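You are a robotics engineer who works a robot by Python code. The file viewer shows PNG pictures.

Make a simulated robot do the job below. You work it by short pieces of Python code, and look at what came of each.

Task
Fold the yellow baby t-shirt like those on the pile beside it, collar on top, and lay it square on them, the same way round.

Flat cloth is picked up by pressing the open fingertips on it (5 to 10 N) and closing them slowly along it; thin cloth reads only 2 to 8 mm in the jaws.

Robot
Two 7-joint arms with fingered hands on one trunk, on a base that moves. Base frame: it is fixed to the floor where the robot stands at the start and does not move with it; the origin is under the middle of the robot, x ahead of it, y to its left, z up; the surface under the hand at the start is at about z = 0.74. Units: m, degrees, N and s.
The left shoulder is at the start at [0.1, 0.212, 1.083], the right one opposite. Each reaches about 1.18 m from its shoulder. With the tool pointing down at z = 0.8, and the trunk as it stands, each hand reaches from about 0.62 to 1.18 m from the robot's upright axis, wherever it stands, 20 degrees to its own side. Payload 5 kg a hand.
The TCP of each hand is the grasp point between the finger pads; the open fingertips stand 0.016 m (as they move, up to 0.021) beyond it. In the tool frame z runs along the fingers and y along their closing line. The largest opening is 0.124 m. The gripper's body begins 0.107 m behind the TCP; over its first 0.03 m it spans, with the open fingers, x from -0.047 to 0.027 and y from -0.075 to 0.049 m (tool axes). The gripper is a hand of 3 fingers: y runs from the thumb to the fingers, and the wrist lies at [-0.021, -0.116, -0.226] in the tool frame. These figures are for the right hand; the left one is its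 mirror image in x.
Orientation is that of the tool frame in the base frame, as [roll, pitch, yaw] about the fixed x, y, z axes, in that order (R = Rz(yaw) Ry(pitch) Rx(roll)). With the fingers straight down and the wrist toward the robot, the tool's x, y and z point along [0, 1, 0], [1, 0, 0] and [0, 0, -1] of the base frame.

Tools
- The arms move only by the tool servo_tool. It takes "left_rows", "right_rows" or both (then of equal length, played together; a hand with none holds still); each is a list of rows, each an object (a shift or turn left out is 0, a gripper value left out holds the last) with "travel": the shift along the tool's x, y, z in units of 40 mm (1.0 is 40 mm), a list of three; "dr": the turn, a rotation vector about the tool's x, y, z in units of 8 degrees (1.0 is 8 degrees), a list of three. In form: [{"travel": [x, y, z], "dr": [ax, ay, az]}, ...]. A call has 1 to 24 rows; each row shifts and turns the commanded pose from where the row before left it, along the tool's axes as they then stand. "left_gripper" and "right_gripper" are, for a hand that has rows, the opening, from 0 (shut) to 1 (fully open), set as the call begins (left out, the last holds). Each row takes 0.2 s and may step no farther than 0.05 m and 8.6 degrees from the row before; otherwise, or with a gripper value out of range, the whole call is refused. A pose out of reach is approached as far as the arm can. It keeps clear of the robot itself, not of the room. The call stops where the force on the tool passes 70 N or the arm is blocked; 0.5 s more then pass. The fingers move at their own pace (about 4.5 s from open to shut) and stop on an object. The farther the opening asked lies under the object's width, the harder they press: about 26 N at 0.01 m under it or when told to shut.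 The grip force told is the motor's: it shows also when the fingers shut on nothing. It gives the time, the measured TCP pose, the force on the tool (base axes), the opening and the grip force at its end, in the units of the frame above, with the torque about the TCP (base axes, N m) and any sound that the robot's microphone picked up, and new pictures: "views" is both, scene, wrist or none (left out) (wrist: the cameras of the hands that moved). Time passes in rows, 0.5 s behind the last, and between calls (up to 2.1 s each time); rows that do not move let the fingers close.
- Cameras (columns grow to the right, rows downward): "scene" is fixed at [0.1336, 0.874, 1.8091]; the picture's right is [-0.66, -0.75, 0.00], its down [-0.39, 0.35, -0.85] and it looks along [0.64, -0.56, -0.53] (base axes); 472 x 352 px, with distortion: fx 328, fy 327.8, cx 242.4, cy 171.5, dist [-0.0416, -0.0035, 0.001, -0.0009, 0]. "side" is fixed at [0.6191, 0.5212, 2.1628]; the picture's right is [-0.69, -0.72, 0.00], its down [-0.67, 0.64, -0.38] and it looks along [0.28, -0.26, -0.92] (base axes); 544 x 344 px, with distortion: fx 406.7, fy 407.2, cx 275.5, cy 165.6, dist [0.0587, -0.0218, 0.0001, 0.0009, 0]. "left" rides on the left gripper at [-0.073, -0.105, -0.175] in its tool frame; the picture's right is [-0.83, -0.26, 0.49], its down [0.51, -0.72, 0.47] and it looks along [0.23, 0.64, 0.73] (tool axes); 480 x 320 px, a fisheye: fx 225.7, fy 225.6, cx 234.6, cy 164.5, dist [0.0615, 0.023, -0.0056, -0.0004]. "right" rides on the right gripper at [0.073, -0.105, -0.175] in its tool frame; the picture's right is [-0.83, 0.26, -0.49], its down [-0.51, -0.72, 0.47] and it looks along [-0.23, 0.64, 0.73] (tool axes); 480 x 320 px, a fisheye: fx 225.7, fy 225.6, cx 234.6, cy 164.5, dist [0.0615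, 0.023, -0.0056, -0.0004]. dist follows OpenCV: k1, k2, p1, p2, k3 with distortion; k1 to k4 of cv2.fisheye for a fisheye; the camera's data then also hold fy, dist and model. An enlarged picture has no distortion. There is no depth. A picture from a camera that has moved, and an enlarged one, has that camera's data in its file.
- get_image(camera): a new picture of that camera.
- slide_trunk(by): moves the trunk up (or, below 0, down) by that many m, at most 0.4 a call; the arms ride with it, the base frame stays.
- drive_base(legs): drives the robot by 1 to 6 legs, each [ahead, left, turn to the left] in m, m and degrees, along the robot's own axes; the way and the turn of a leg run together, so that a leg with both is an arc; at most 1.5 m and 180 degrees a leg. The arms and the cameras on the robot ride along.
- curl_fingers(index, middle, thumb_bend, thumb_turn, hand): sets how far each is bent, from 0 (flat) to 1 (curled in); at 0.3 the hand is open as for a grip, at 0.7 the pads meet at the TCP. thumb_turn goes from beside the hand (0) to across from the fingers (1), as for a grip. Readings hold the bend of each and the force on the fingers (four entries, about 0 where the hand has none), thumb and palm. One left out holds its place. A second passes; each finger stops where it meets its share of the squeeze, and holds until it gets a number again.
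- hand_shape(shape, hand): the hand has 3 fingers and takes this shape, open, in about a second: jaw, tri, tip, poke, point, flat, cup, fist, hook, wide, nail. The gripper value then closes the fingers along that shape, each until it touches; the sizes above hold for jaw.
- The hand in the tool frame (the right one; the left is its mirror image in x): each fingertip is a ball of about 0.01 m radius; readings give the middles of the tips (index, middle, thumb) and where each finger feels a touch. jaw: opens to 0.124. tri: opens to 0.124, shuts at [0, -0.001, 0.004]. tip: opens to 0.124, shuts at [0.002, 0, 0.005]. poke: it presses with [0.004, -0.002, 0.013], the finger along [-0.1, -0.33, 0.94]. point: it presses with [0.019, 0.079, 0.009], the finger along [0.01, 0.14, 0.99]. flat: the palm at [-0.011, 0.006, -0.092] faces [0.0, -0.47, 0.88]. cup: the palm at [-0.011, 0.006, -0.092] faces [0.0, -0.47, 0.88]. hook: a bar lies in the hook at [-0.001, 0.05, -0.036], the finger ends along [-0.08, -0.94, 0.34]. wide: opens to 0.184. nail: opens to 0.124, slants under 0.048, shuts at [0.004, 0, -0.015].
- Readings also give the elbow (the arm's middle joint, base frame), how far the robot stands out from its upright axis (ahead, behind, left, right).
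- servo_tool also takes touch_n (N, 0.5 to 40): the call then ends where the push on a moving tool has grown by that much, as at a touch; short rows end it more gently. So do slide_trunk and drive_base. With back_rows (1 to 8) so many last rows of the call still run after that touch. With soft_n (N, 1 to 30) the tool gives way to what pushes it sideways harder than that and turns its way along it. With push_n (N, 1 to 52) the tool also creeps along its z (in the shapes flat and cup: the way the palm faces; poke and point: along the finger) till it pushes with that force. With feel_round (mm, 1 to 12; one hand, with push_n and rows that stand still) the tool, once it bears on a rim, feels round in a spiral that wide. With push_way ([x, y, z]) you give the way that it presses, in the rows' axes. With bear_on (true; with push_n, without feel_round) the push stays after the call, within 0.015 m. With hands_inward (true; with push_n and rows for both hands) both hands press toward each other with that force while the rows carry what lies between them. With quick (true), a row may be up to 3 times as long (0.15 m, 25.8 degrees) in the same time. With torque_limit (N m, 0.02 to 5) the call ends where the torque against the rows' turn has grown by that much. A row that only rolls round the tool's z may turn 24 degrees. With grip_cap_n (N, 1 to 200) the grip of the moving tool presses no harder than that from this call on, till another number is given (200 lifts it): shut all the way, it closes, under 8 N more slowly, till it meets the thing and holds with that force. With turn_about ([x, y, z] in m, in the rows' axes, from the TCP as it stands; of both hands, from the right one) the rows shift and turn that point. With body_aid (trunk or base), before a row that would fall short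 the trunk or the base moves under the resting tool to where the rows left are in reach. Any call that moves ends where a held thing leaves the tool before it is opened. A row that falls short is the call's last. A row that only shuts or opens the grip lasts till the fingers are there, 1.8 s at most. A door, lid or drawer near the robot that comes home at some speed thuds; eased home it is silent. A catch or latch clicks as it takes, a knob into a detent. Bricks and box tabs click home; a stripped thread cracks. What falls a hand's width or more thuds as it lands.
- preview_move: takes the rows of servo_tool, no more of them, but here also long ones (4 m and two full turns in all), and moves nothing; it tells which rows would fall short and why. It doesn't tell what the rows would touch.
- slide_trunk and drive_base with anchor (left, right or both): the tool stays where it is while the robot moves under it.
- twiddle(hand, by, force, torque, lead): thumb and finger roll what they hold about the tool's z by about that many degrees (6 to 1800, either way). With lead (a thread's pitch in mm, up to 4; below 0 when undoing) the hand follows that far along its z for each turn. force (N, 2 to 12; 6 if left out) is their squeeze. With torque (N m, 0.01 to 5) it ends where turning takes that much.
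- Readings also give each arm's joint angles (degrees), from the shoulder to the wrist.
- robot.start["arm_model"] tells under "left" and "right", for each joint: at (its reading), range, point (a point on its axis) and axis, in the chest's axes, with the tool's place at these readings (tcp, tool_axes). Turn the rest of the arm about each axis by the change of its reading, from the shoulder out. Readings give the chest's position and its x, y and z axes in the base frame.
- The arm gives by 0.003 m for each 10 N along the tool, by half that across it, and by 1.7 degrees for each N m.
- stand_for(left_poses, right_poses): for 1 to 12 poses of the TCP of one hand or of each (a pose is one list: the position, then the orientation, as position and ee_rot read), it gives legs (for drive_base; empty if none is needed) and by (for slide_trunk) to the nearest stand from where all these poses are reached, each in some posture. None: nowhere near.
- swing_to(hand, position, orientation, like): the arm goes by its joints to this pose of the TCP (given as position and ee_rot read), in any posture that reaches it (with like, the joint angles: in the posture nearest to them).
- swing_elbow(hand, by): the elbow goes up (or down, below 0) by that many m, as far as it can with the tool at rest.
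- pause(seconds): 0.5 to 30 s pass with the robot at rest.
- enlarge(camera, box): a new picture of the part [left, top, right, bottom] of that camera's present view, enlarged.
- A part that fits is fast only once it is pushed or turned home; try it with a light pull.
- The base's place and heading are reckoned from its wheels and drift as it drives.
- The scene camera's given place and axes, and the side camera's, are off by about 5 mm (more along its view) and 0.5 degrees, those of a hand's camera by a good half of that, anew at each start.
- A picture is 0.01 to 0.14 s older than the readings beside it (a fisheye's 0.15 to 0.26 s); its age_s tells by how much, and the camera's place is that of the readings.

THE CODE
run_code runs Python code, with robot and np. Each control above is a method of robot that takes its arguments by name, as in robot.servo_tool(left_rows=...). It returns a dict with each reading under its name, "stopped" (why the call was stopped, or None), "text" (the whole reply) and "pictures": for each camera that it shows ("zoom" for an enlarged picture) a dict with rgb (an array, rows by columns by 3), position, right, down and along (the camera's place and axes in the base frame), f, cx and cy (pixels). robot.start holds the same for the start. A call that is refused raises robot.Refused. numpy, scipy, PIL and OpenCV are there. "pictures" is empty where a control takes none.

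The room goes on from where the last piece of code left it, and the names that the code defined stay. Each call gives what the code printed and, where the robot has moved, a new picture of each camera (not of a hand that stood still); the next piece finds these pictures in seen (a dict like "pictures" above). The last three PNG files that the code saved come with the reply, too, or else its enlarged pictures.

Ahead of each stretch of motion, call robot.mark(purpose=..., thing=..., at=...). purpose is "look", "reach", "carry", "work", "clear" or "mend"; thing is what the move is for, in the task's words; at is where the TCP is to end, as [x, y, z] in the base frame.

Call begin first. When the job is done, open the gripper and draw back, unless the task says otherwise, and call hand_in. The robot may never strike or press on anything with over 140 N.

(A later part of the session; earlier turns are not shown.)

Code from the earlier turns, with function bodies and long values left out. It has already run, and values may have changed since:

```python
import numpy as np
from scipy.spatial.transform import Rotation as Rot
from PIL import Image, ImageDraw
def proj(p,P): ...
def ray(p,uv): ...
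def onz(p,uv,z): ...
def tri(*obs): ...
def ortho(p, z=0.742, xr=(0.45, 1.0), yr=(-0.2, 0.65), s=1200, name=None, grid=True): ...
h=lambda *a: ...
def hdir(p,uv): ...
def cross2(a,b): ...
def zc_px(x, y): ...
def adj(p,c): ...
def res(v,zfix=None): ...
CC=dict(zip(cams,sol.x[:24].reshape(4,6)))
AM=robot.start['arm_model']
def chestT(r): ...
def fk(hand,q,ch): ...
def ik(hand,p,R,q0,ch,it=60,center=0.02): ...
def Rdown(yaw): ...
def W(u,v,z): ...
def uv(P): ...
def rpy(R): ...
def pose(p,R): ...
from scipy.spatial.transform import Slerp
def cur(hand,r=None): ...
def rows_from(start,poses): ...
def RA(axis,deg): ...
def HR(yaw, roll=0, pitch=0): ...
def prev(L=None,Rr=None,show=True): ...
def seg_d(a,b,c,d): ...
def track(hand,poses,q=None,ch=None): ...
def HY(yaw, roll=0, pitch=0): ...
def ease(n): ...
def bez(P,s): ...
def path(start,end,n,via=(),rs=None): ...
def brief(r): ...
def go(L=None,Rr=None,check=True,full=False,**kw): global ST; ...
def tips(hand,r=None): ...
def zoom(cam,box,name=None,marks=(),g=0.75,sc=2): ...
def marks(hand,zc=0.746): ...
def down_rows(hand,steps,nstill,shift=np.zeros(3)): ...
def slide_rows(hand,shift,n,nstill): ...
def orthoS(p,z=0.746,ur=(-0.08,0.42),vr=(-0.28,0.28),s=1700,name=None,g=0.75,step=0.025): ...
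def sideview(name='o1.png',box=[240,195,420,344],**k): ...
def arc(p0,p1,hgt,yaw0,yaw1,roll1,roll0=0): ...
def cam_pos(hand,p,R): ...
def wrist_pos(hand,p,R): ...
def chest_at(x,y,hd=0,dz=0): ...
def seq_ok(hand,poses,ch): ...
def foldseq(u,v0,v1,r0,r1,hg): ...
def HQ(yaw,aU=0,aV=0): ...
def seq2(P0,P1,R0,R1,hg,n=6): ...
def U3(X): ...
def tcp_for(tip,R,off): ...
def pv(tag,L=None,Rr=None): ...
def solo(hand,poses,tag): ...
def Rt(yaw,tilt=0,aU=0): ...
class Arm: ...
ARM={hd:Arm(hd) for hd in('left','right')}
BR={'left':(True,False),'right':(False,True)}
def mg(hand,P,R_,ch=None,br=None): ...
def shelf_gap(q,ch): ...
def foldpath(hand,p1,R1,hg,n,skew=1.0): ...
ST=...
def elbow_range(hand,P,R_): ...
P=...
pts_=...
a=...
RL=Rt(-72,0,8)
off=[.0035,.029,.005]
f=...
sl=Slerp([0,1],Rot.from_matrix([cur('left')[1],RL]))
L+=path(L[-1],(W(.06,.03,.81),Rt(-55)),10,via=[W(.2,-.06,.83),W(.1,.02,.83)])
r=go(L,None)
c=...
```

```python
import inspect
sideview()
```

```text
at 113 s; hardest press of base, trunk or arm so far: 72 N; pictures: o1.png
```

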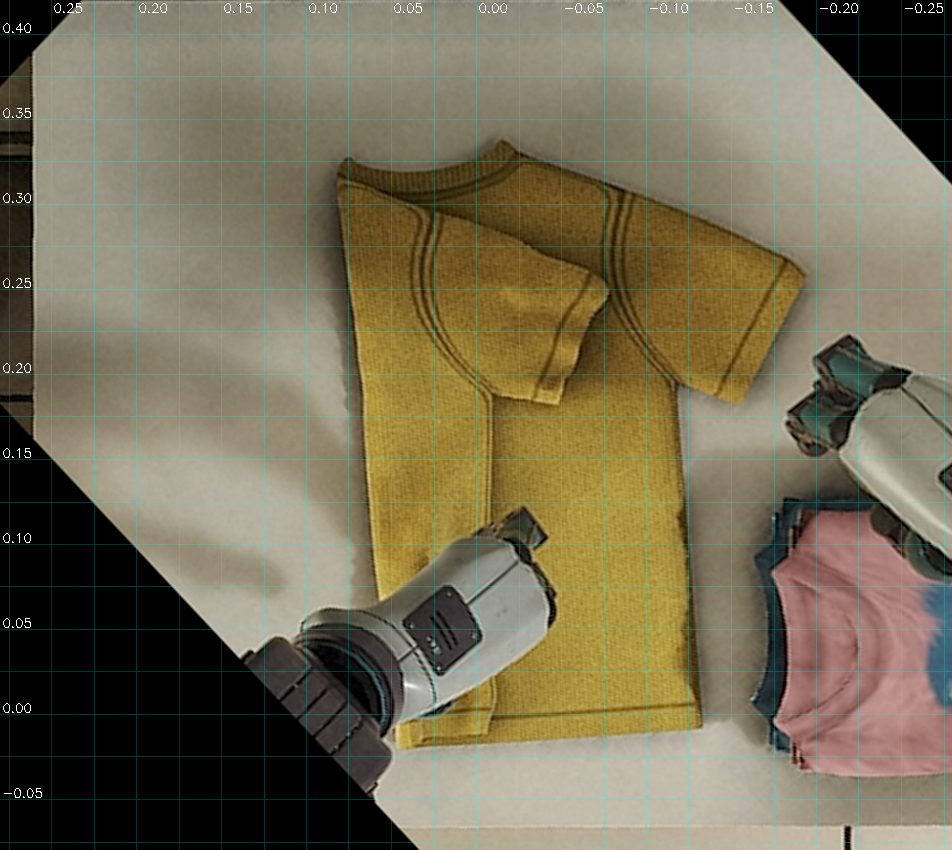

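```python
p1=zoom('side',[335,165,455,265],'z1.png',sc=2)
p2=zoom('scene',[250,170,420,310],'z2.png',sc=2)
r=robot.get_image(camera='right')
pr=r['pictures']['right']
Image.fromarray(pr['rgb']).resize((960,640),Image.LANCZOS).save('z3.png')
print(ST['text'])
```

```text
clock: 113.3
left_position: [0.546, 0.3261, 0.8095]
left_ee_rot: [-179.9, -0.1, 38.2]
left_contact_force: [-0.2, -0.3, -0.3]
left_wrist_torque: [0.04, -0.02, 0.04]
left_width: 0.0397
left_grasp_force: 0.0
left_shape: jaw
left_bend: [0.58, 0.58, 0.57, 1.0]
left_finger forces: [0.0, 0.0, 0.0, 0.0, 0.0, 0.1]
left_fingertips: [[-0.0082, 0.0286, 0.0055], [0.015, 0.0293, 0.0041], [0.0001, -0.0307, 0.0028]]
left_joint angles: [-38.1, 109.7, 65.7, 119.8, 95.6, -42.5, -10.0]
left_elbow: [0.1591, 0.7099, 1.1188]
right_position: [0.6374, 0.1107, 0.8705]
right_ee_rot: [-179.8, 0.4, 127.9]
right_contact_force: [0.0, -0.2, -0.1]
right_wrist_torque: [0.02, 0.01, 0.01]
right_width: 0.0365
right_grasp_force: 0.0
right_shape: jaw
right_bend: [0.58, 0.58, 0.58, 1.0]
right_finger forces: [0.0, 0.0, 0.0, 0.0, 0.0, 0.0]
right_fingertips: [[0.008, 0.0278, 0.0056], [-0.0165, 0.0281, 0.0054], [0.0005, -0.0299, 0.0039]]
right_joint angles: [128.7, 37.7, -91.0, 113.1, -114.6, 63.1, -132.6]
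right_elbow: [0.439, -0.4021, 1.0981]
left joints allow a turn about the tool's z of: [180.0, -160.0]
trunk travel left (down, up): [-0.272, 0.292]
robot x, y, heading: [-0.0929, 0.0397, 3.8]
stands out: [0.81, 0.3, 0.74, 0.55]
chest position: [-0.006, 0.0474, 1.0941]
chest axes: [[0.8039, 0.0493, -0.5927], [-0.0613, 0.9981, -0.0001], [0.5916, 0.0364, 0.8054]]
hardest press of base, trunk or arm so far: 72 N
stops so far: 1
at 113 s; hardest press of base, trunk or arm so far: 72 N; pictures: z1.png, z2.png, z3.png
```

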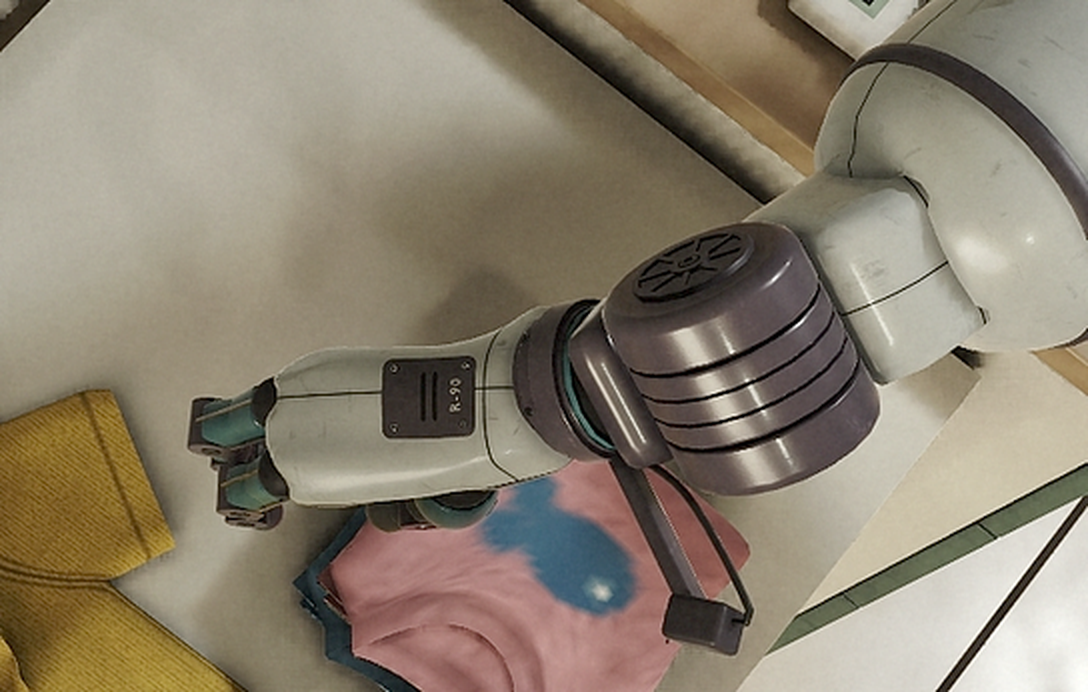

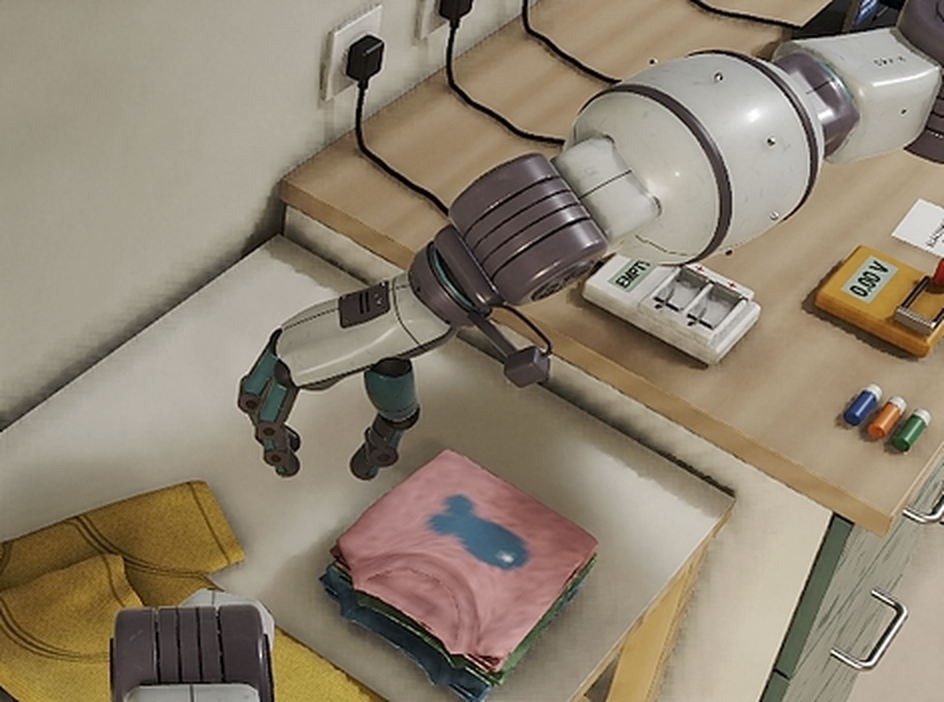

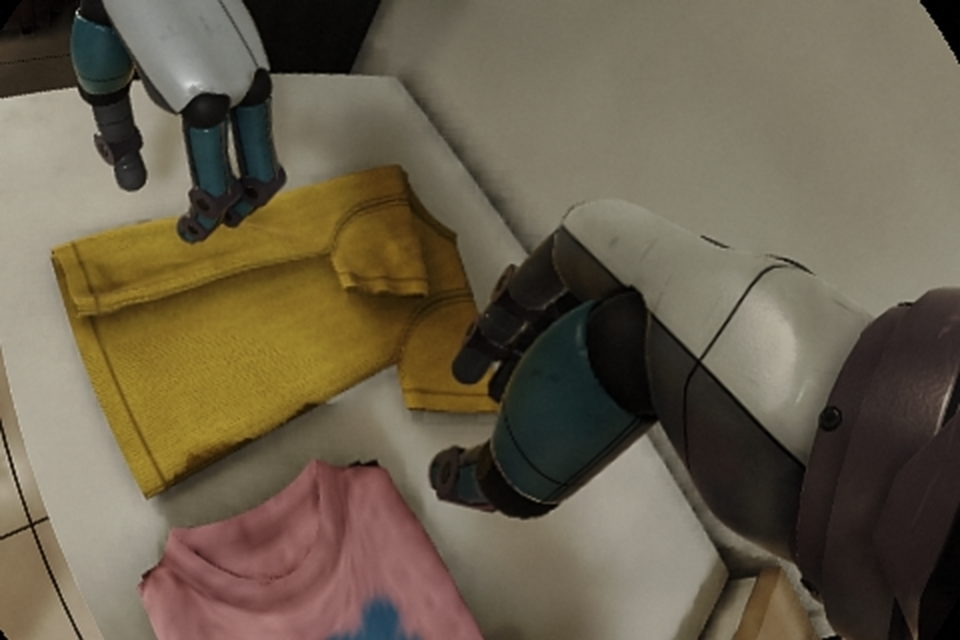

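```python
r=robot.get_image(camera='left')
pl=r['pictures']['left']
Image.fromarray((255*(pl['rgb']/255.)**0.75).astype(np.uint8)).resize((960,640),Image.LANCZOS).save('z1.png')
p2=zoom('right',[10,70,250,260],'z2.png',sc=2,g=0.6)
p3=zoom('scene',[190,240,340,352],'z3.png',sc=2)
```

```text
at 113 s; hardest press of base, trunk or arm so far: 72 N; pictures: z1.png, z2.png, z3.png
```

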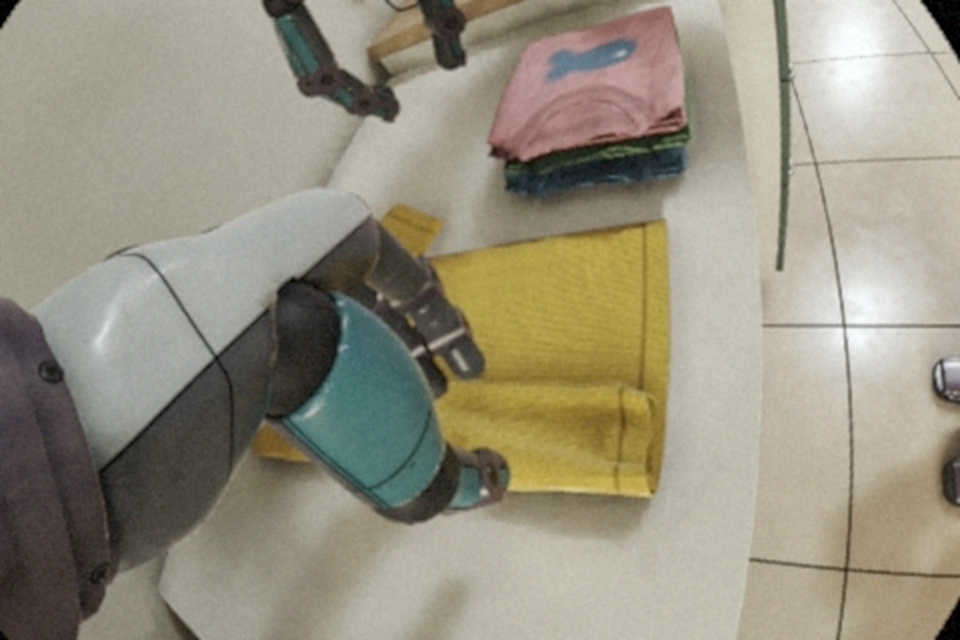

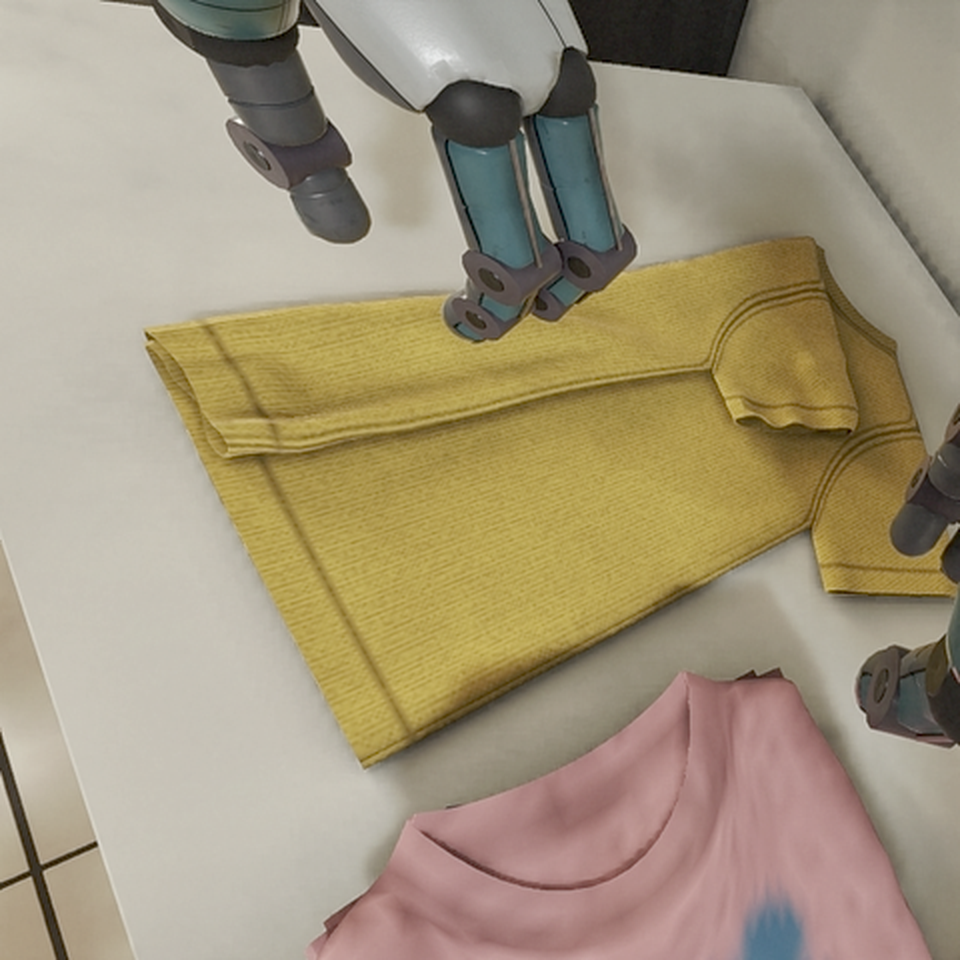

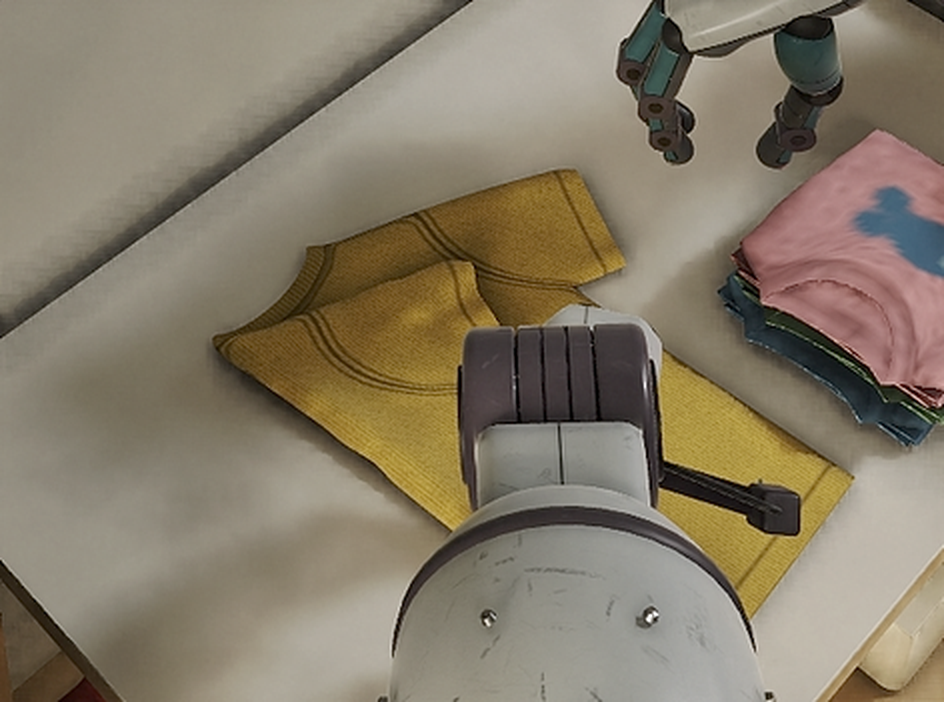

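```python
pa=zoom('left',[270,165,350,265],'z1.png',sc=2,g=0.8)
pb=zoom('right',[10,105,90,185],'z2.png',sc=2,g=0.6)
Pc=W(-0.01,0.02,0.75)
ps0=robot.get_image(camera='side')['pictures']['side']
c=proj(ps0,Pc);print(c)
pc=adj(zoom('side',[c[0]-25,c[1]-25,c[0]+25,min(344,c[1]+25)],'z3.png',sc=2),CC['side'])
print(pa['rgb'].shape,pb['rgb'].shape,pc['rgb'].shape)
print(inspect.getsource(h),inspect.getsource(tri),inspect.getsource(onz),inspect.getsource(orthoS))
```

```text
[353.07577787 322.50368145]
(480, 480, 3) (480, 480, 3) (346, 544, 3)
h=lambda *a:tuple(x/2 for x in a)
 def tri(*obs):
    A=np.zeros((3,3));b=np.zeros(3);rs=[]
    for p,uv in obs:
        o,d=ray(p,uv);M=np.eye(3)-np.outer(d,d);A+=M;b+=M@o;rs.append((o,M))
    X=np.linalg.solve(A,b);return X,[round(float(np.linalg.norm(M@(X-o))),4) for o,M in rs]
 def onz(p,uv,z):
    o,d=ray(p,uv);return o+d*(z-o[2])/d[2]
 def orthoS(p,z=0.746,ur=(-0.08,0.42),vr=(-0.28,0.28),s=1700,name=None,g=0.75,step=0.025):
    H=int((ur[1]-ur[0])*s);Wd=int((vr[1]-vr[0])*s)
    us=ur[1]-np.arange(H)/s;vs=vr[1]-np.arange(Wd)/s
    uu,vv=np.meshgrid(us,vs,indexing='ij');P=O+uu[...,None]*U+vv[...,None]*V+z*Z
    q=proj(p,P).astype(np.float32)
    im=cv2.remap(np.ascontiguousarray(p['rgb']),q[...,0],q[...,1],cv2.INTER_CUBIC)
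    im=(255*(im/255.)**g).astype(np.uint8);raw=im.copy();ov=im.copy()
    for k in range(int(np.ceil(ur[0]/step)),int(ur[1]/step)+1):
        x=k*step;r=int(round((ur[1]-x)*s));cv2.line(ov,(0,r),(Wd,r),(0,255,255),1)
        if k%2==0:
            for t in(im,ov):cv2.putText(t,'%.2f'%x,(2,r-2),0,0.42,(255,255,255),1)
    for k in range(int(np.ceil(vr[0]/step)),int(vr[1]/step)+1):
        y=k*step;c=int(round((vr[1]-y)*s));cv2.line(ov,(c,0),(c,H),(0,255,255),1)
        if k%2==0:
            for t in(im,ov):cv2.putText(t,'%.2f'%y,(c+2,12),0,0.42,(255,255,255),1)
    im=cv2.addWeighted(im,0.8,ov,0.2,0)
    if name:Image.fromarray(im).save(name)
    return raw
at 113 s; hardest press of base, trunk or arm so far: 72 N; pictures: z1.png, z2.png, z3.png
```

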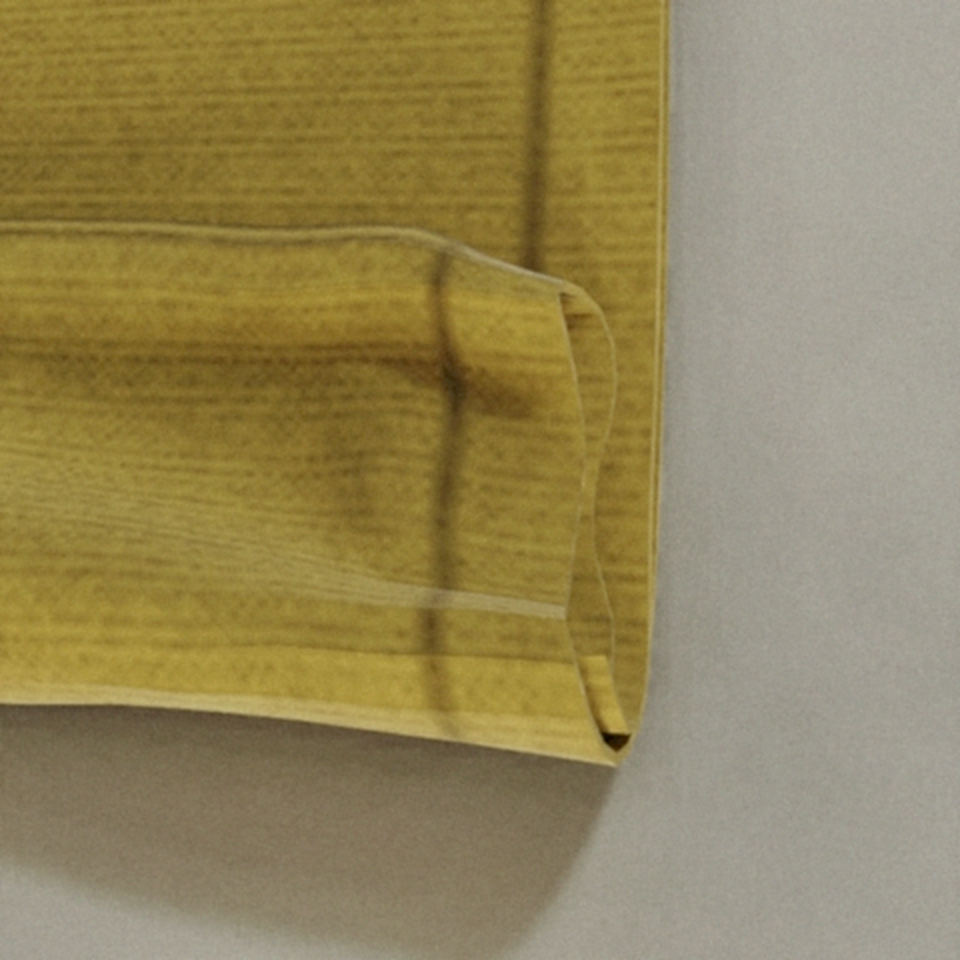

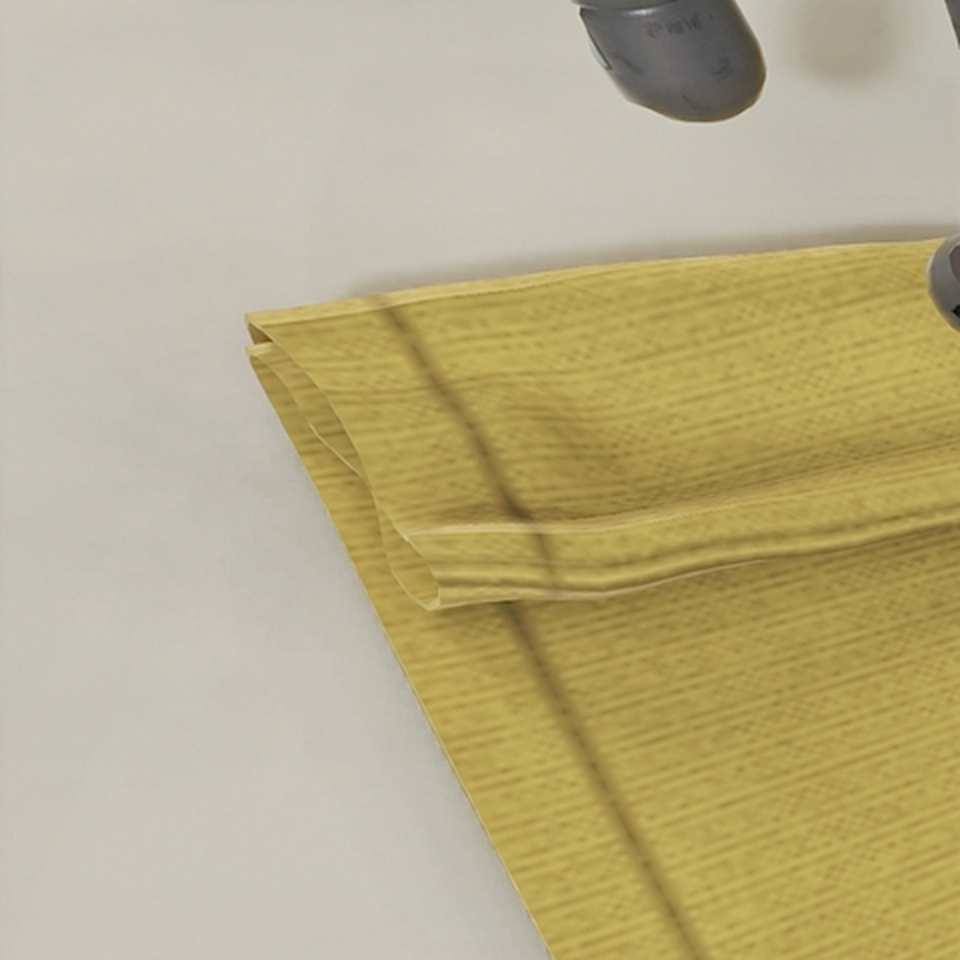

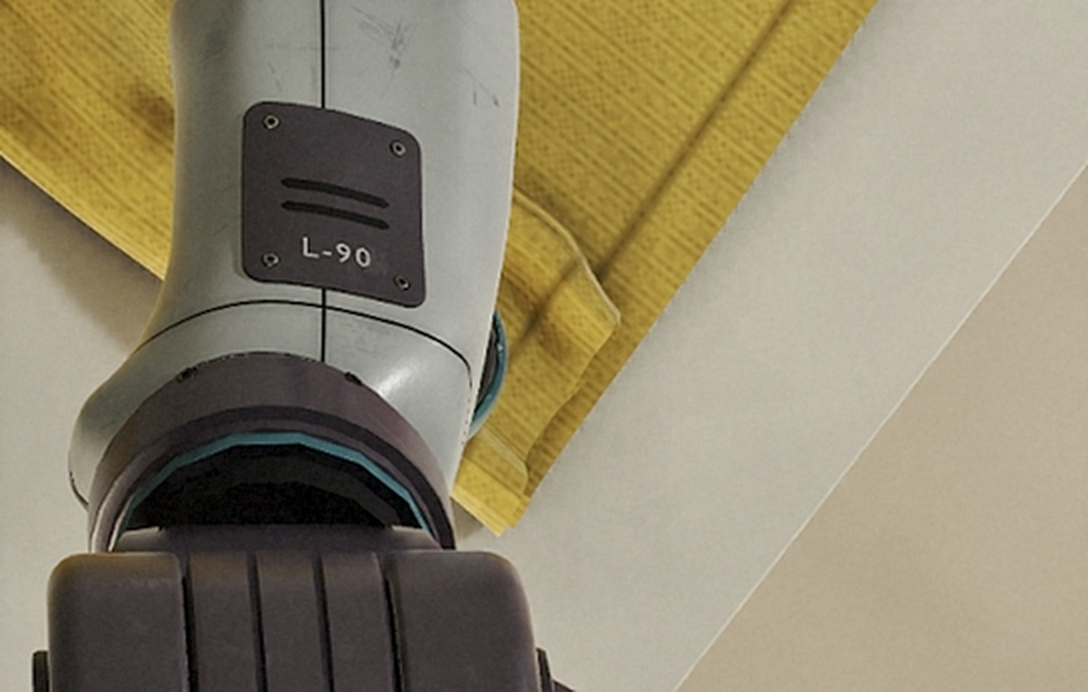

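```python
def show(tag,X):
    X,res=X;print(tag,np.round(uv(X),4) if len(uv(X))==3 else (np.round(uv(X),4),round(X[2],4)),res)
show('fold tip',tri((pa,h(617,765)),(pb,h(246,316))))
show('fold tip3',tri((pa,h(617,765)),(pb,h(246,316)),(pc,h(502,535))))
show('inner tip',tri((pa,h(632,735)),(pb,h(248,352))))
show('ridge',tri((pa,h(560,290)),(pb,h(408,538))))
show('ridge3',tri((pa,h(560,290)),(pb,h(408,538)),(pc,h(616,320))))
show('stitch ridge',tri((pa,h(447,245)),(pb,h(530,520))))
show('stitch fold',tri((pa,h(462,740)),(pb,h(372,295))))
show('kink',tri((pa,h(567,612)),(pb,h(322,392))))
```

```text
fold tip [-0.0178  0.0445  0.7595] [0.0048, 0.0048]
fold tip3 [-0.0183  0.0458  0.7582] [0.0049, 0.0051, 0.002]
inner tip [-0.0189  0.0405  0.7558] [0.0043, 0.0043]
ridge [-0.0092 -0.0051  0.7654] [0.004, 0.004]
ridge3 [-0.0092 -0.0038  0.7643] [0.0045, 0.0038, 0.0019]
stitch ridge [ 0.0039 -0.0082  0.7686] [0.0048, 0.0048]
stitch fold [-0.0028  0.0453  0.7603] [0.0045, 0.0045]
kink [-0.0122  0.0293  0.7582] [0.0038, 0.0038]
at 113 s; hardest press of base, trunk or arm so far: 72 N; pictures: none, as the robot has not moved
```

```python
ch=chestT(ST)
for yaw in(5,-5,-15,-25):
  for aU in (0,-10):
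    out=[]
    for (u,v) in[(0.155,0.022),(0.155,0.067),(0.155,0.10)]:
        R=Rt(yaw,0,aU);m,q,E=mg('left',W(u,v,0.763),R)
        out.append((m,None if q is None else round(float(shelf_gap(q,ch)),3)))
    print(yaw,aU,out,q)
for yaw in(25,35,45,55,65):
    out=[]
    for (u,v) in[(0.222,-0.115),(0.222,-0.16),(0.2,0.1)]:
        m,q,E=mg('right',W(u,v,0.76),Rt(yaw));out.append((m,E))
    print('R',yaw,out,q)
```

```text
5 0 [(23, 0.265), (27, 0.258), (28, 0.248)] [-37.0, 117.0, 58.0, 116.0, 52.0, -54.0, 73.0]
5 -10 [(27, 0.258), (28, 0.243), (30, 0.229)] [-29.0, 116.0, 47.0, 114.0, 57.0, -41.0, 74.0]
-5 0 [(25, 0.26), (28, 0.251), (29, 0.24)] [-30.0, 118.0, 48.0, 115.0, 56.0, -44.0, 63.0]
-5 -10 [(26, 0.253), (30, 0.233), (31, 0.216)] [-29.0, 114.0, 47.0, 113.0, 63.0, -34.0, 60.0]
-15 0 [(26, 0.251), (28, 0.238), (30, 0.225)] [-29.0, 117.0, 48.0, 113.0, 63.0, -38.0, 48.0]
-15 -10 [(27, 0.242), (31, 0.219), (33, 0.197)] [-30.0, 114.0, 48.0, 110.0, 74.0, -29.0, 41.0]
-25 0 [(26, 0.24), (28, 0.227), (31, 0.204)] [-30.0, 116.0, 48.0, 110.0, 75.0, -33.0, 29.0]
-25 -10 [(28, 0.23), (32, 0.204), (34, 0.181)] [-32.0, 113.0, 49.0, 108.0, 90.0, -26.0, 17.0]
R 25 [(40, [0.49, -0.29, 1.1]), (40, [0.47, -0.33, 1.07]), (23, [0.49, -0.1, 1.0])] [116.0, 0.0, -88.0, 79.0, -132.0, 69.0, -120.0]
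R 35 [(40, [0.48, -0.3, 1.1]), (40, [0.47, -0.34, 1.1]), (25, [0.49, -0.11, 1.0])] [116.0, 2.0, -88.0, 78.0, -127.0, 63.0, -131.0]
R 45 [(30, [0.48, -0.29, 1.15]), (26, [0.47, -0.32, 1.15]), (26, [0.5, -0.12, 1.02])] [119.0, 3.0, -92.0, 77.0, -119.0, 55.0, -142.0]
R 55 [(9, [0.48, -0.29, 1.14]), (5, [0.47, -0.32, 1.14]), (20, [0.49, -0.09, 1.14])] [136.0, -1.0, -116.0, 75.0, -91.0, 33.0, -152.0]
R 65 [(12, [0.48, -0.23, 1.22]), (12, [0.47, -0.27, 1.23]), (8, [0.46, -0.02, 1.23])] [148.0, -11.0, -139.0, 72.0, -28.0, 17.0, 159.0]
at 113 s; hardest press of base, trunk or arm so far: 72 N; pictures: none, as the robot has not moved
```

```python
print(BR)
print(AM['right']['range'],AM['left']['range'])
```

```text
{'left': (True, False), 'right': (False, True)}
[[-66.0, 170.0], [-23.0, 147.0], [-147.0, 147.0], [2.0, 144.0], [-164.0, 164.0], [-115.0, 115.0], [-172.0, 172.0]] [[-66.0, 170.0], [-23.0, 147.0], [-147.0, 147.0], [2.0, 144.0], [-164.0, 164.0], [-115.0, 115.0], [-172.0, 172.0]]
at 113 s; hardest press of base, trunk or arm so far: 72 N; pictures: none, as the robot has not moved
```

```python
for br in[(False,True),(False,False)]:
  print(br)
  for yaw in(-90,-70,-45,-20,0,20,45,65,80,95,110,125):
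    out=[]
    for (u,v,z) in[(0.22,-0.17,0.76),(0.22,-0.12,0.76),(0.22,-0.02,0.88),(0.21,0.09,0.775),(0.05,-0.06,0.76),(0.04,0.05,0.775)]:
        m,q,E=mg('right',W(u,v,z),Rt(yaw),br=br);out.append((m,E[2]))
    print('  ',yaw,out,q)
print('left')
for yaw in(-125,-110,-90,-70,-45,45,70,90):
    out=[]
    for (u,v,z) in[(0.22,-0.17,0.76),(0.22,-0.12,0.76),(0.22,-0.02,0.88),(0.21,0.09,0.775),(0.03,-0.07,0.76),(0.02,0.05,0.775)]:
        m,q,E=mg('left',W(u,v,z),Rt(yaw));out.append((m,round(float(shelf_gap(q,ch)),2) if q else None))
    print('  ',yaw,out,q)
```

```text
(False, True)
Traceback (most recent call last):
  File "code81", line 6, in <module>
    m,q,E=mg('right',W(u,v,z),Rt(yaw),br=br);out.append((m,E[2]))
                                                           ~^^^
TypeError: 'NoneType' object is not subscriptable
at 113 s; hardest press of base, trunk or arm so far: 72 N; pictures: none, as the robot has not moved
```

```python
for br in[(False,True),(False,False)]:
  print(br)
  for yaw in(-90,-70,-45,-20,0,20,45,65,80,95,110,125):
    out=[]
    for (u,v,z) in[(0.22,-0.17,0.76),(0.22,-0.12,0.76),(0.22,-0.02,0.88),(0.21,0.09,0.775),(0.05,-0.06,0.76),(0.04,0.05,0.775)]:
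        m,q,E=mg('right',W(u,v,z),Rt(yaw),br=br);out.append((m,E and E[2]))
    print('  ',yaw,out,q)
print('left')
for yaw in(-125,-110,-90,-70,-45,45,70,90):
    out=[]
    for (u,v,z) in[(0.22,-0.17,0.76),(0.22,-0.12,0.76),(0.22,-0.02,0.88),(0.21,0.09,0.775),(0.03,-0.07,0.76),(0.02,0.05,0.775)]:
        m,q,E=mg('left',W(u,v,z),Rt(yaw));out.append((m,round(float(shelf_gap(q,ch)),2) if q else None))
    print('  ',yaw,out,q)
```

```text
(False, True)
   -90 [(19, 1.19), (17, 1.16), (6, 1.19), (-99, None), (15, 1.19), (6, 1.13)] [135.0, -17.0, -110.0, 72.0, -77.0, 108.0, -4.0]
   -70 [(22, 1.17), (21, 1.16), (11, 1.21), (-3, 1.03), (17, 1.18), (7, 1.15)] [136.0, -16.0, -110.0, 80.0, -87.0, 105.0, -18.0]
   -45 [(28, 1.17), (28, 1.16), (19, 1.2), (6, 1.03), (21, 1.2), (12, 1.14)] [135.0, -11.0, -108.0, 90.0, -102.0, 101.0, -35.0]
   -20 [(36, 1.13), (35, 1.13), (27, 1.17), (14, 1.01), (28, 1.18), (18, 1.13)] [133.0, -5.0, -105.0, 99.0, -116.0, 95.0, -54.0]
   0 [(36, 1.1), (37, 1.1), (32, 1.12), (19, 1.01), (29, 1.16), (24, 1.07)] [126.0, 1.0, -100.0, 104.0, -129.0, 91.0, -74.0]
   20 [(39, 1.1), (40, 1.1), (36, 1.09), (23, 1.03), (27, 1.03), (30, 1.04)] [122.0, 7.0, -96.0, 107.0, -133.0, 81.0, -94.0]
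   45 [(26, 1.15), (30, 1.15), (27, 1.19), (27, 1.03), (29, 1.03), (35, 1.01)] [118.0, 12.0, -91.0, 107.0, -129.0, 67.0, -123.0]
   65 [(12, 1.21), (12, 1.22), (12, 1.3), (8, 1.23), (29, 1.15), (33, 1.15)] [136.0, 10.0, -111.0, 104.0, -110.0, 38.0, -138.0]
   80 [(31, 1.13), (28, 1.15), (24, 1.21), (21, 1.15), (9, 1.29), (11, 1.3)] [157.0, -4.0, -136.0, 100.0, -38.0, 8.0, 159.0]
   95 [(46, 1.06), (43, 1.08), (35, 1.1), (22, 1.02), (26, 1.19), (22, 1.21)] [144.0, 5.0, -122.0, 95.0, -52.0, 25.0, 150.0]
   110 [(46, 1.03), (41, 1.03), (31, 1.1), (18, 1.04), (40, 1.1), (33, 1.08)] [127.0, 10.0, -101.0, 89.0, -66.0, 49.0, 139.0]
   125 [(41, 1.08), (37, 1.03), (26, 1.1), (11, 1.04), (43, 1.02), (30, 1.03)] [120.0, 7.0, -92.0, 83.0, -66.0, 64.0, 124.0]
(False, False)
   -90 [(17, 1.19), (17, 1.16), (6, 1.19), (-99, None), (3, 1.28), (0, 1.2)] [145.0, -23.0, -123.0, 72.0, 118.0, -97.0, 172.0]
   -70 [(22, 1.17), (21, 1.16), (11, 1.21), (-3, 1.03), (10, 1.26), (7, 1.15)] [136.0, -16.0, -110.0, 80.0, 93.0, -105.0, 162.0]
   -45 [(28, 1.17), (28, 1.16), (19, 1.2), (6, 1.03), (21, 1.2), (12, 1.14)] [135.0, -11.0, -108.0, 90.0, 78.0, -101.0, 145.0]
   -20 [(36, 1.13), (35, 1.13), (27, 1.17), (14, 1.01), (28, 1.18), (18, 1.13)] [133.0, -5.0, -105.0, 99.0, 64.0, -95.0, 126.0]
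   0 [(43, 1.08), (42, 1.08), (32, 1.12), (19, 1.01), (29, 1.16), (24, 1.07)] [126.0, 1.0, -100.0, 104.0, 51.0, -91.0, 106.0]
   20 [(44, 1.02), (47, 1.02), (36, 1.09), (23, 1.03), (27, 1.03), (30, 1.01)] [118.0, 7.0, -92.0, 107.0, 45.0, -84.0, 83.0]
   45 [(48, 1.02), (50, 1.02), (39, 1.11), (27, 1.03), (29, 1.03), (35, 1.01)] [118.0, 12.0, -91.0, 107.0, 51.0, -67.0, 57.0]
   65 [(54, 0.99), (49, 1.01), (39, 1.11), (27, 1.02), (32, 1.03), (37, 1.01)] [117.0, 14.0, -90.0, 104.0, 63.0, -57.0, 31.0]
   80 [(52, 1.01), (48, 1.01), (38, 1.1), (25, 1.02), (37, 1.03), (37, 1.01)] [117.0, 14.0, -89.0, 100.0, 76.0, -53.0, 8.0]
   95 [(50, 1.03), (45, 1.03), (35, 1.1), (22, 1.02), (41, 1.02), (36, 1.0)] [117.0, 13.0, -89.0, 95.0, 90.0, -54.0, -15.0]
   110 [(44, 1.03), (41, 1.03), (31, 1.1), (18, 1.04), (46, 1.02), (33, 1.03)] [120.0, 10.0, -92.0, 89.0, 105.0, -56.0, -37.0]
   125 [(37, 1.05), (37, 1.03), (26, 1.1), (11, 1.04), (43, 1.02), (30, 1.03)] [120.0, 7.0, -92.0, 83.0, 114.0, -64.0, -56.0]
left
   -125 [(-7, 0.27), (-3, 0.23), (5, 0.18), (11, 0.12), (16, 0.23), (26, 0.2)] [-40.0, 120.0, 63.0, 105.0, 131.0, -72.0, -94.0]
   -110 [(-3, 0.25), (1, 0.22), (9, 0.17), (14, 0.12), (19, 0.24), (28, 0.2)] [-38.0, 117.0, 60.0, 108.0, 131.0, -63.0, -83.0]
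   -90 [(2, 0.23), (6, 0.21), (14, 0.16), (18, 0.12), (23, 0.25), (31, 0.22)] [-33.0, 113.0, 54.0, 113.0, 126.0, -50.0, -65.0]
   -70 [(6, 0.23), (9, 0.21), (18, 0.17), (22, 0.13), (23, 0.28), (25, 0.24)] [-38.0, 107.0, 61.0, 119.0, 109.0, -43.0, -37.0]
   -45 [(7, 0.24), (11, 0.22), (20, 0.2), (26, 0.15), (16, 0.3), (17, 0.29)] [-47.0, 103.0, 72.0, 127.0, 80.0, -42.0, 6.0]
   45 [(-8, 0.34), (-2, 0.3), (9, 0.25), (18, 0.23), (9, 0.31), (9, 0.32)] [-56.0, 119.0, 80.0, 135.0, 49.0, -100.0, 118.0]
   70 [(-13, 0.37), (-8, 0.33), (3, 0.26), (13, 0.22), (3, 0.31), (15, 0.29)] [-36.0, 131.0, 58.0, 129.0, 67.0, -100.0, 149.0]
   90 [(-17, 0.39), (-12, 0.35), (-2, 0.28), (8, 0.22), (0, 0.31), (8, 0.28)] [-38.0, 134.0, 61.0, 123.0, 79.0, -105.0, 164.0]
at 113 s; hardest press of base, trunk or arm so far: 72 N; pictures: none, as the robot has not moved
```

```python
print(robot.start['right_joint angles'],robot.start['left_joint angles'])
q0=np.array(ST['right_joint angles'])
for tgt,yaw in[((0.215,-0.18,0.84),82),((0.215,-0.18,0.87),82)]:
    m,q1,E=mg('right',W(*tgt),Rt(yaw),br=(False,False));q1=np.array(q1);print(m,q1,E)
    for s in np.linspace(0,1,11):
        q=q0+(q1-q0)*s;p,R,pts,_=fk('right',q,ch)
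        print(round(s,1),'tcp',uv(p).round(3),'x',p[0].round(2),'cam',uv(cam_pos('right',p,R)).round(2),'z',R[:,2].round(2),'elb',pts[3].round(2))
pL,RL=cur('left');print(uv(pL),uv(cam_pos('left',pL,RL)),uv(wrist_pos('left',pL,RL)))
```

```text
[137.5, 27.0, -81.5, 117.7, -112.2, 97.4, -92.4] [49.3, 67.7, 22.4, 115.0, 70.1, -95.3, 15.0]
52 [118.  30. -80.  86. 100. -63. -30.] [0.46, -0.35, 1.03]
0.0 tcp [ 0.14  -0.191  0.871] x 0.64 cam [ 0.01 -0.19  1.05] z [ 0.   -0.01 -1.  ] elb [ 0.44 -0.4   1.1 ]
0.1 tcp [ 0.086 -0.112  0.898] x 0.58 cam [ 0.03 -0.17  1.1 ] z [-0.37  0.36 -0.86] elb [ 0.44 -0.4   1.09]
0.2 tcp [ 0.067 -0.052  0.97 ] x 0.56 cam [ 0.08 -0.18  1.15] z [-0.58  0.67 -0.46] elb [ 0.45 -0.39  1.08]
0.3 tcp [ 0.097 -0.021  1.057] x 0.59 cam [ 0.14 -0.2   1.17] z [-0.52  0.86  0.05] elb [ 0.45 -0.39  1.08]
0.4 tcp [ 0.171 -0.026  1.123] x 0.66 cam [ 0.21 -0.24  1.15] z [-0.18  0.86  0.48] elb [ 0.45 -0.38  1.07]
0.5 tcp [ 0.265 -0.06   1.142] x 0.76 cam [ 0.25 -0.27  1.11] z [0.31 0.7  0.64] elb [ 0.45 -0.37  1.06]
0.6 tcp [ 0.347 -0.108  1.105] x 0.84 cam [ 0.26 -0.3   1.04] z [0.75 0.45 0.48] elb [ 0.46 -0.37  1.06]
0.7 tcp [ 0.388 -0.153  1.024] x 0.88 cam [ 0.23 -0.3   0.99] z [0.98 0.2  0.06] elb [ 0.46 -0.36  1.05]
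0.8 tcp [ 0.373 -0.18   0.931] x 0.87 cam [ 0.19 -0.29  0.97] z [ 0.89  0.03 -0.45] elb [ 0.46 -0.36  1.04]
0.9 tcp [ 0.308 -0.186  0.859] x 0.81 cam [ 0.15 -0.28  0.98] z [ 0.52 -0.03 -0.85] elb [ 0.46 -0.35  1.03]
1.0 tcp [ 0.214 -0.178  0.835] x 0.71 cam [ 0.13 -0.27  1.01] z [-0.01 -0.01 -1.  ] elb [ 0.46 -0.34  1.03]
50 [120.  30. -79.  86. 101. -64. -29.] [0.46, -0.35, 1.04]
0.0 tcp [ 0.14  -0.191  0.871] x 0.64 cam [ 0.01 -0.19  1.05] z [ 0.   -0.01 -1.  ] elb [ 0.44 -0.4   1.1 ]
0.1 tcp [ 0.087 -0.112  0.901] x 0.58 cam [ 0.03 -0.17  1.1 ] z [-0.37  0.36 -0.85] elb [ 0.44 -0.4   1.09]
0.2 tcp [ 0.068 -0.051  0.977] x 0.56 cam [ 0.08 -0.18  1.15] z [-0.58  0.68 -0.45] elb [ 0.45 -0.39  1.09]
0.3 tcp [ 0.098 -0.021  1.068] x 0.59 cam [ 0.14 -0.2   1.18] z [-0.51  0.86  0.06] elb [ 0.45 -0.39  1.08]
0.4 tcp [ 0.172 -0.027  1.139] x 0.66 cam [ 0.21 -0.24  1.16] z [-0.18  0.85  0.49] elb [ 0.45 -0.38  1.08]
0.5 tcp [ 0.266 -0.062  1.162] x 0.76 cam [ 0.25 -0.27  1.12] z [0.31 0.69 0.66] elb [ 0.45 -0.37  1.07]
0.6 tcp [ 0.348 -0.111  1.128] x 0.84 cam [ 0.26 -0.3   1.06] z [0.75 0.43 0.5 ] elb [ 0.46 -0.37  1.07]
0.7 tcp [ 0.389 -0.155  1.05 ] x 0.88 cam [ 0.24 -0.3   1.01] z [0.98 0.19 0.07] elb [ 0.46 -0.36  1.06]
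0.8 tcp [ 0.376 -0.18   0.96 ] x 0.87 cam [ 0.19 -0.29  0.99] z [ 0.9   0.03 -0.44] elb [ 0.46 -0.36  1.05]
0.9 tcp [ 0.312 -0.185  0.891] x 0.81 cam [ 0.15 -0.28  1.  ] z [ 0.53 -0.02 -0.85] elb [ 0.46 -0.35  1.05]
1.0 tcp [ 0.218 -0.176  0.869] x 0.71 cam [ 0.13 -0.27  1.04] z [ 0.  0. -1.] elb [ 0.47 -0.34  1.04]
[0.06003135 0.02959877 0.8095    ] [-0.06021922  0.07289353  0.98455532] [0.01023008 0.1359426  1.03573842]
at 113 s; hardest press of base, trunk or arm so far: 72 N; pictures: none, as the robot has not moved
```

```python
def mgR(P,R,ch=None,zmin=0.95):
    A=ARM['right'];Q,E=A.sols(P,R,ch or chestT(ST),n=144)
    if not len(Q):return -99,None,None
    m=np.minimum(Q-A.rg[:,0],A.rg[:,1]-Q).min(1)
    ok=(Q[:,1]<90)&(Q[:,5]>5)&(Q[:,6]<20)&(Q[:,4]<0)&(E[:,2]>zmin)
    m=np.where(ok,m,-99);i=np.argmax(m);return round(float(m[i])),Q[i].round(0).tolist(),E[i].round(2).tolist()
pts_=[(0.22,-0.17,0.76),(0.22,-0.12,0.76),(0.22,-0.02,0.88),(0.21,0.11,0.775),(0.02,-0.07,0.76),(0.02,0.05,0.775)]
for tilt in(0,25,-25):
  print('tilt',tilt)
  for yaw in(45,55,65,75,85,95):
    out=[]
    for P in pts_:
        m,q,E=mgR(W(*P),Rt(yaw,tilt));out.append((m,E and E[2]))
    print('  ',yaw,out,q)
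for roll in(-25,25):
  print('roll',roll)
  for yaw in(65,75,85,95,110):
    out=[]
    for P in pts_:
        m,q,E=mgR(W(*P),HY(yaw,roll,0));out.append((m,E and E[2]))
    print('  ',yaw,out,q)
print(uv(wrist_pos('right',W(0,0,0),HY(90,25,0))),uv(wrist_pos('right',W(0,0,0),Rt(90,25))))
```

```text
tilt 0
   45 [(27, 1.16), (30, 1.15), (28, 1.2), (24, 1.02), (24, 1.03), (34, 1.03)] [120.0, 12.0, -94.0, 109.0, -130.0, 67.0, -119.0]
   55 [(5, 1.15), (9, 1.15), (10, 1.16), (17, 1.14), (26, 1.03), (36, 1.04)] [122.0, 13.0, -95.0, 108.0, -124.0, 59.0, -130.0]
   65 [(-99, 1.01), (-99, 1.01), (-6, 1.09), (-2, 1.07), (28, 1.17), (34, 1.13)] [133.0, 11.0, -107.0, 107.0, -114.0, 43.0, -136.0]
   75 [(-99, 1.01), (-99, 1.01), (-99, 1.08), (-99, 1.02), (20, 1.23), (23, 1.23)] [147.0, 6.0, -122.0, 104.0, -97.0, 23.0, -149.0]
   85 [(-99, 1.01), (-99, 1.01), (-99, 1.08), (-99, 1.02), (-99, 1.03), (-2, 1.13)] [134.0, 11.0, -108.0, 101.0, -90.0, 35.0, -174.0]
   95 [(-99, 1.01), (-99, 1.01), (-99, 1.08), (-99, 1.02), (-99, 1.03), (-99, 1.03)] [-59.0, 167.0, 87.0, 98.0, -89.0, 50.0, 168.0]
tilt 25
   45 [(7, 1.08), (9, 1.08), (9, 1.12), (7, 1.07), (38, 1.12), (26, 1.04)] [121.0, 3.0, -91.0, 92.0, -104.0, 81.0, -135.0]
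   55 [(-4, 1.07), (-2, 1.07), (-1, 1.11), (-4, 1.06), (28, 1.17), (25, 1.04)] [121.0, 2.0, -91.0, 91.0, -102.0, 79.0, -145.0]
   65 [(-99, 1.03), (-99, 1.03), (-99, 1.1), (-99, 1.04), (17, 1.14), (17, 1.12)] [131.0, 1.0, -102.0, 90.0, -90.0, 67.0, -155.0]
   75 [(-99, 1.03), (-99, 1.03), (-99, 1.1), (-99, 1.04), (5, 1.13), (6, 1.1)] [130.0, 1.0, -100.0, 89.0, -90.0, 68.0, -166.0]
   85 [(-99, 1.03), (-99, 1.03), (-99, 1.1), (-99, 1.04), (-5, 1.1), (-5, 1.08)] [126.0, 1.0, -96.0, 89.0, -91.0, 72.0, -177.0]
   95 [(-99, 1.03), (-99, 1.03), (-99, 1.1), (-99, 1.04), (-99, 1.04), (-99, 1.05)] [-57.0, 179.0, 88.0, 88.0, -92.0, 75.0, 173.0]
tilt -25
   45 [(21, 0.96), (17, 0.96), (24, 0.99), (10, 0.95), (-5, 0.95), (-3, 0.96)] [111.0, 18.0, -96.0, 120.0, -167.0, 61.0, -104.0]
   55 [(31, 1.05), (30, 1.02), (37, 1.1), (23, 0.95), (3, 0.95), (3, 0.96)] [111.0, 21.0, -94.0, 118.0, -161.0, 49.0, -114.0]
   65 [(-99, 0.98), (-99, 0.98), (4, 1.16), (32, 1.08), (18, 0.95), (13, 0.95)] [110.0, 23.0, -93.0, 116.0, -151.0, 38.0, -129.0]
   75 [(-99, 0.98), (-99, 0.98), (-99, 1.04), (-99, 0.98), (25, 1.04), (28, 0.98)] [114.0, 24.0, -96.0, 112.0, -135.0, 27.0, -144.0]
   85 [(-99, 0.97), (-99, 0.97), (-99, 1.04), (-99, 0.98), (-99, 0.99), (17, 1.1)] [130.0, 20.0, -113.0, 107.0, -118.0, 7.0, -155.0]
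   95 [(-99, 0.97), (-99, 0.97), (-99, 1.04), (-99, 0.98), (-99, 0.99), (-99, 0.99)] [-65.0, 158.0, 85.0, 102.0, -73.0, 24.0, 146.0]
roll -25
   65 [(24, 1.18), (25, 1.18), (20, 1.25), (21, 1.11), (20, 1.03), (27, 1.13)] [133.0, 5.0, -108.0, 112.0, -137.0, 64.0, -128.0]
   75 [(16, 1.21), (18, 1.21), (10, 1.32), (17, 1.19), (20, 1.03), (28, 1.17)] [139.0, 5.0, -113.0, 113.0, -136.0, 51.0, -131.0]
   85 [(-7, 1.25), (7, 1.26), (-99, 1.08), (-1, 1.23), (21, 1.2), (30, 1.17)] [139.0, 8.0, -114.0, 113.0, -134.0, 42.0, -142.0]
   95 [(-99, 1.01), (-99, 1.01), (-99, 1.08), (-99, 1.02), (22, 1.21), (24, 1.22)] [146.0, 6.0, -121.0, 112.0, -132.0, 28.0, -145.0]
   110 [(-99, 1.01), (-99, 1.01), (-99, 1.08), (-99, 1.02), (12, 1.27), (15, 1.29)] [155.0, 1.0, -132.0, 109.0, -135.0, 6.0, -146.0]
roll 25
   65 [(-99, 0.99), (-99, 0.99), (-99, 1.06), (-99, 1.01), (4, 0.96), (11, 0.97)] [113.0, 17.0, -87.0, 98.0, -91.0, 49.0, -161.0]
   75 [(-99, 0.99), (-99, 0.99), (-99, 1.06), (-99, 1.01), (-99, 1.0), (-4, 0.96)] [111.0, 15.0, -84.0, 92.0, -82.0, 55.0, -176.0]
   85 [(-99, 0.99), (-99, 0.99), (-99, 1.06), (-99, 1.01), (-99, 1.0), (-99, 1.01)] [-62.0, 168.0, 88.0, 87.0, -66.0, 53.0, 167.0]
   95 [(-99, 0.99), (-99, 1.0), (-99, 1.06), (-99, None), (-99, 1.0), (-99, 1.01)] [-62.0, 171.0, 88.0, 82.0, -60.0, 61.0, 155.0]
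   110 [(-99, 1.0), (-99, 1.0), (-99, 1.07), (-99, None), (-99, 1.0), (-99, 1.01)] [-63.0, 176.0, 89.0, 73.0, -56.0, 73.0, 140.0]
[ 0.11454419 -0.116       0.19595058] [ 0.021      -0.00961998  0.25384928]
at 113 s; hardest press of base, trunk or arm so far: 72 N; pictures: none, as the robot has not moved
```

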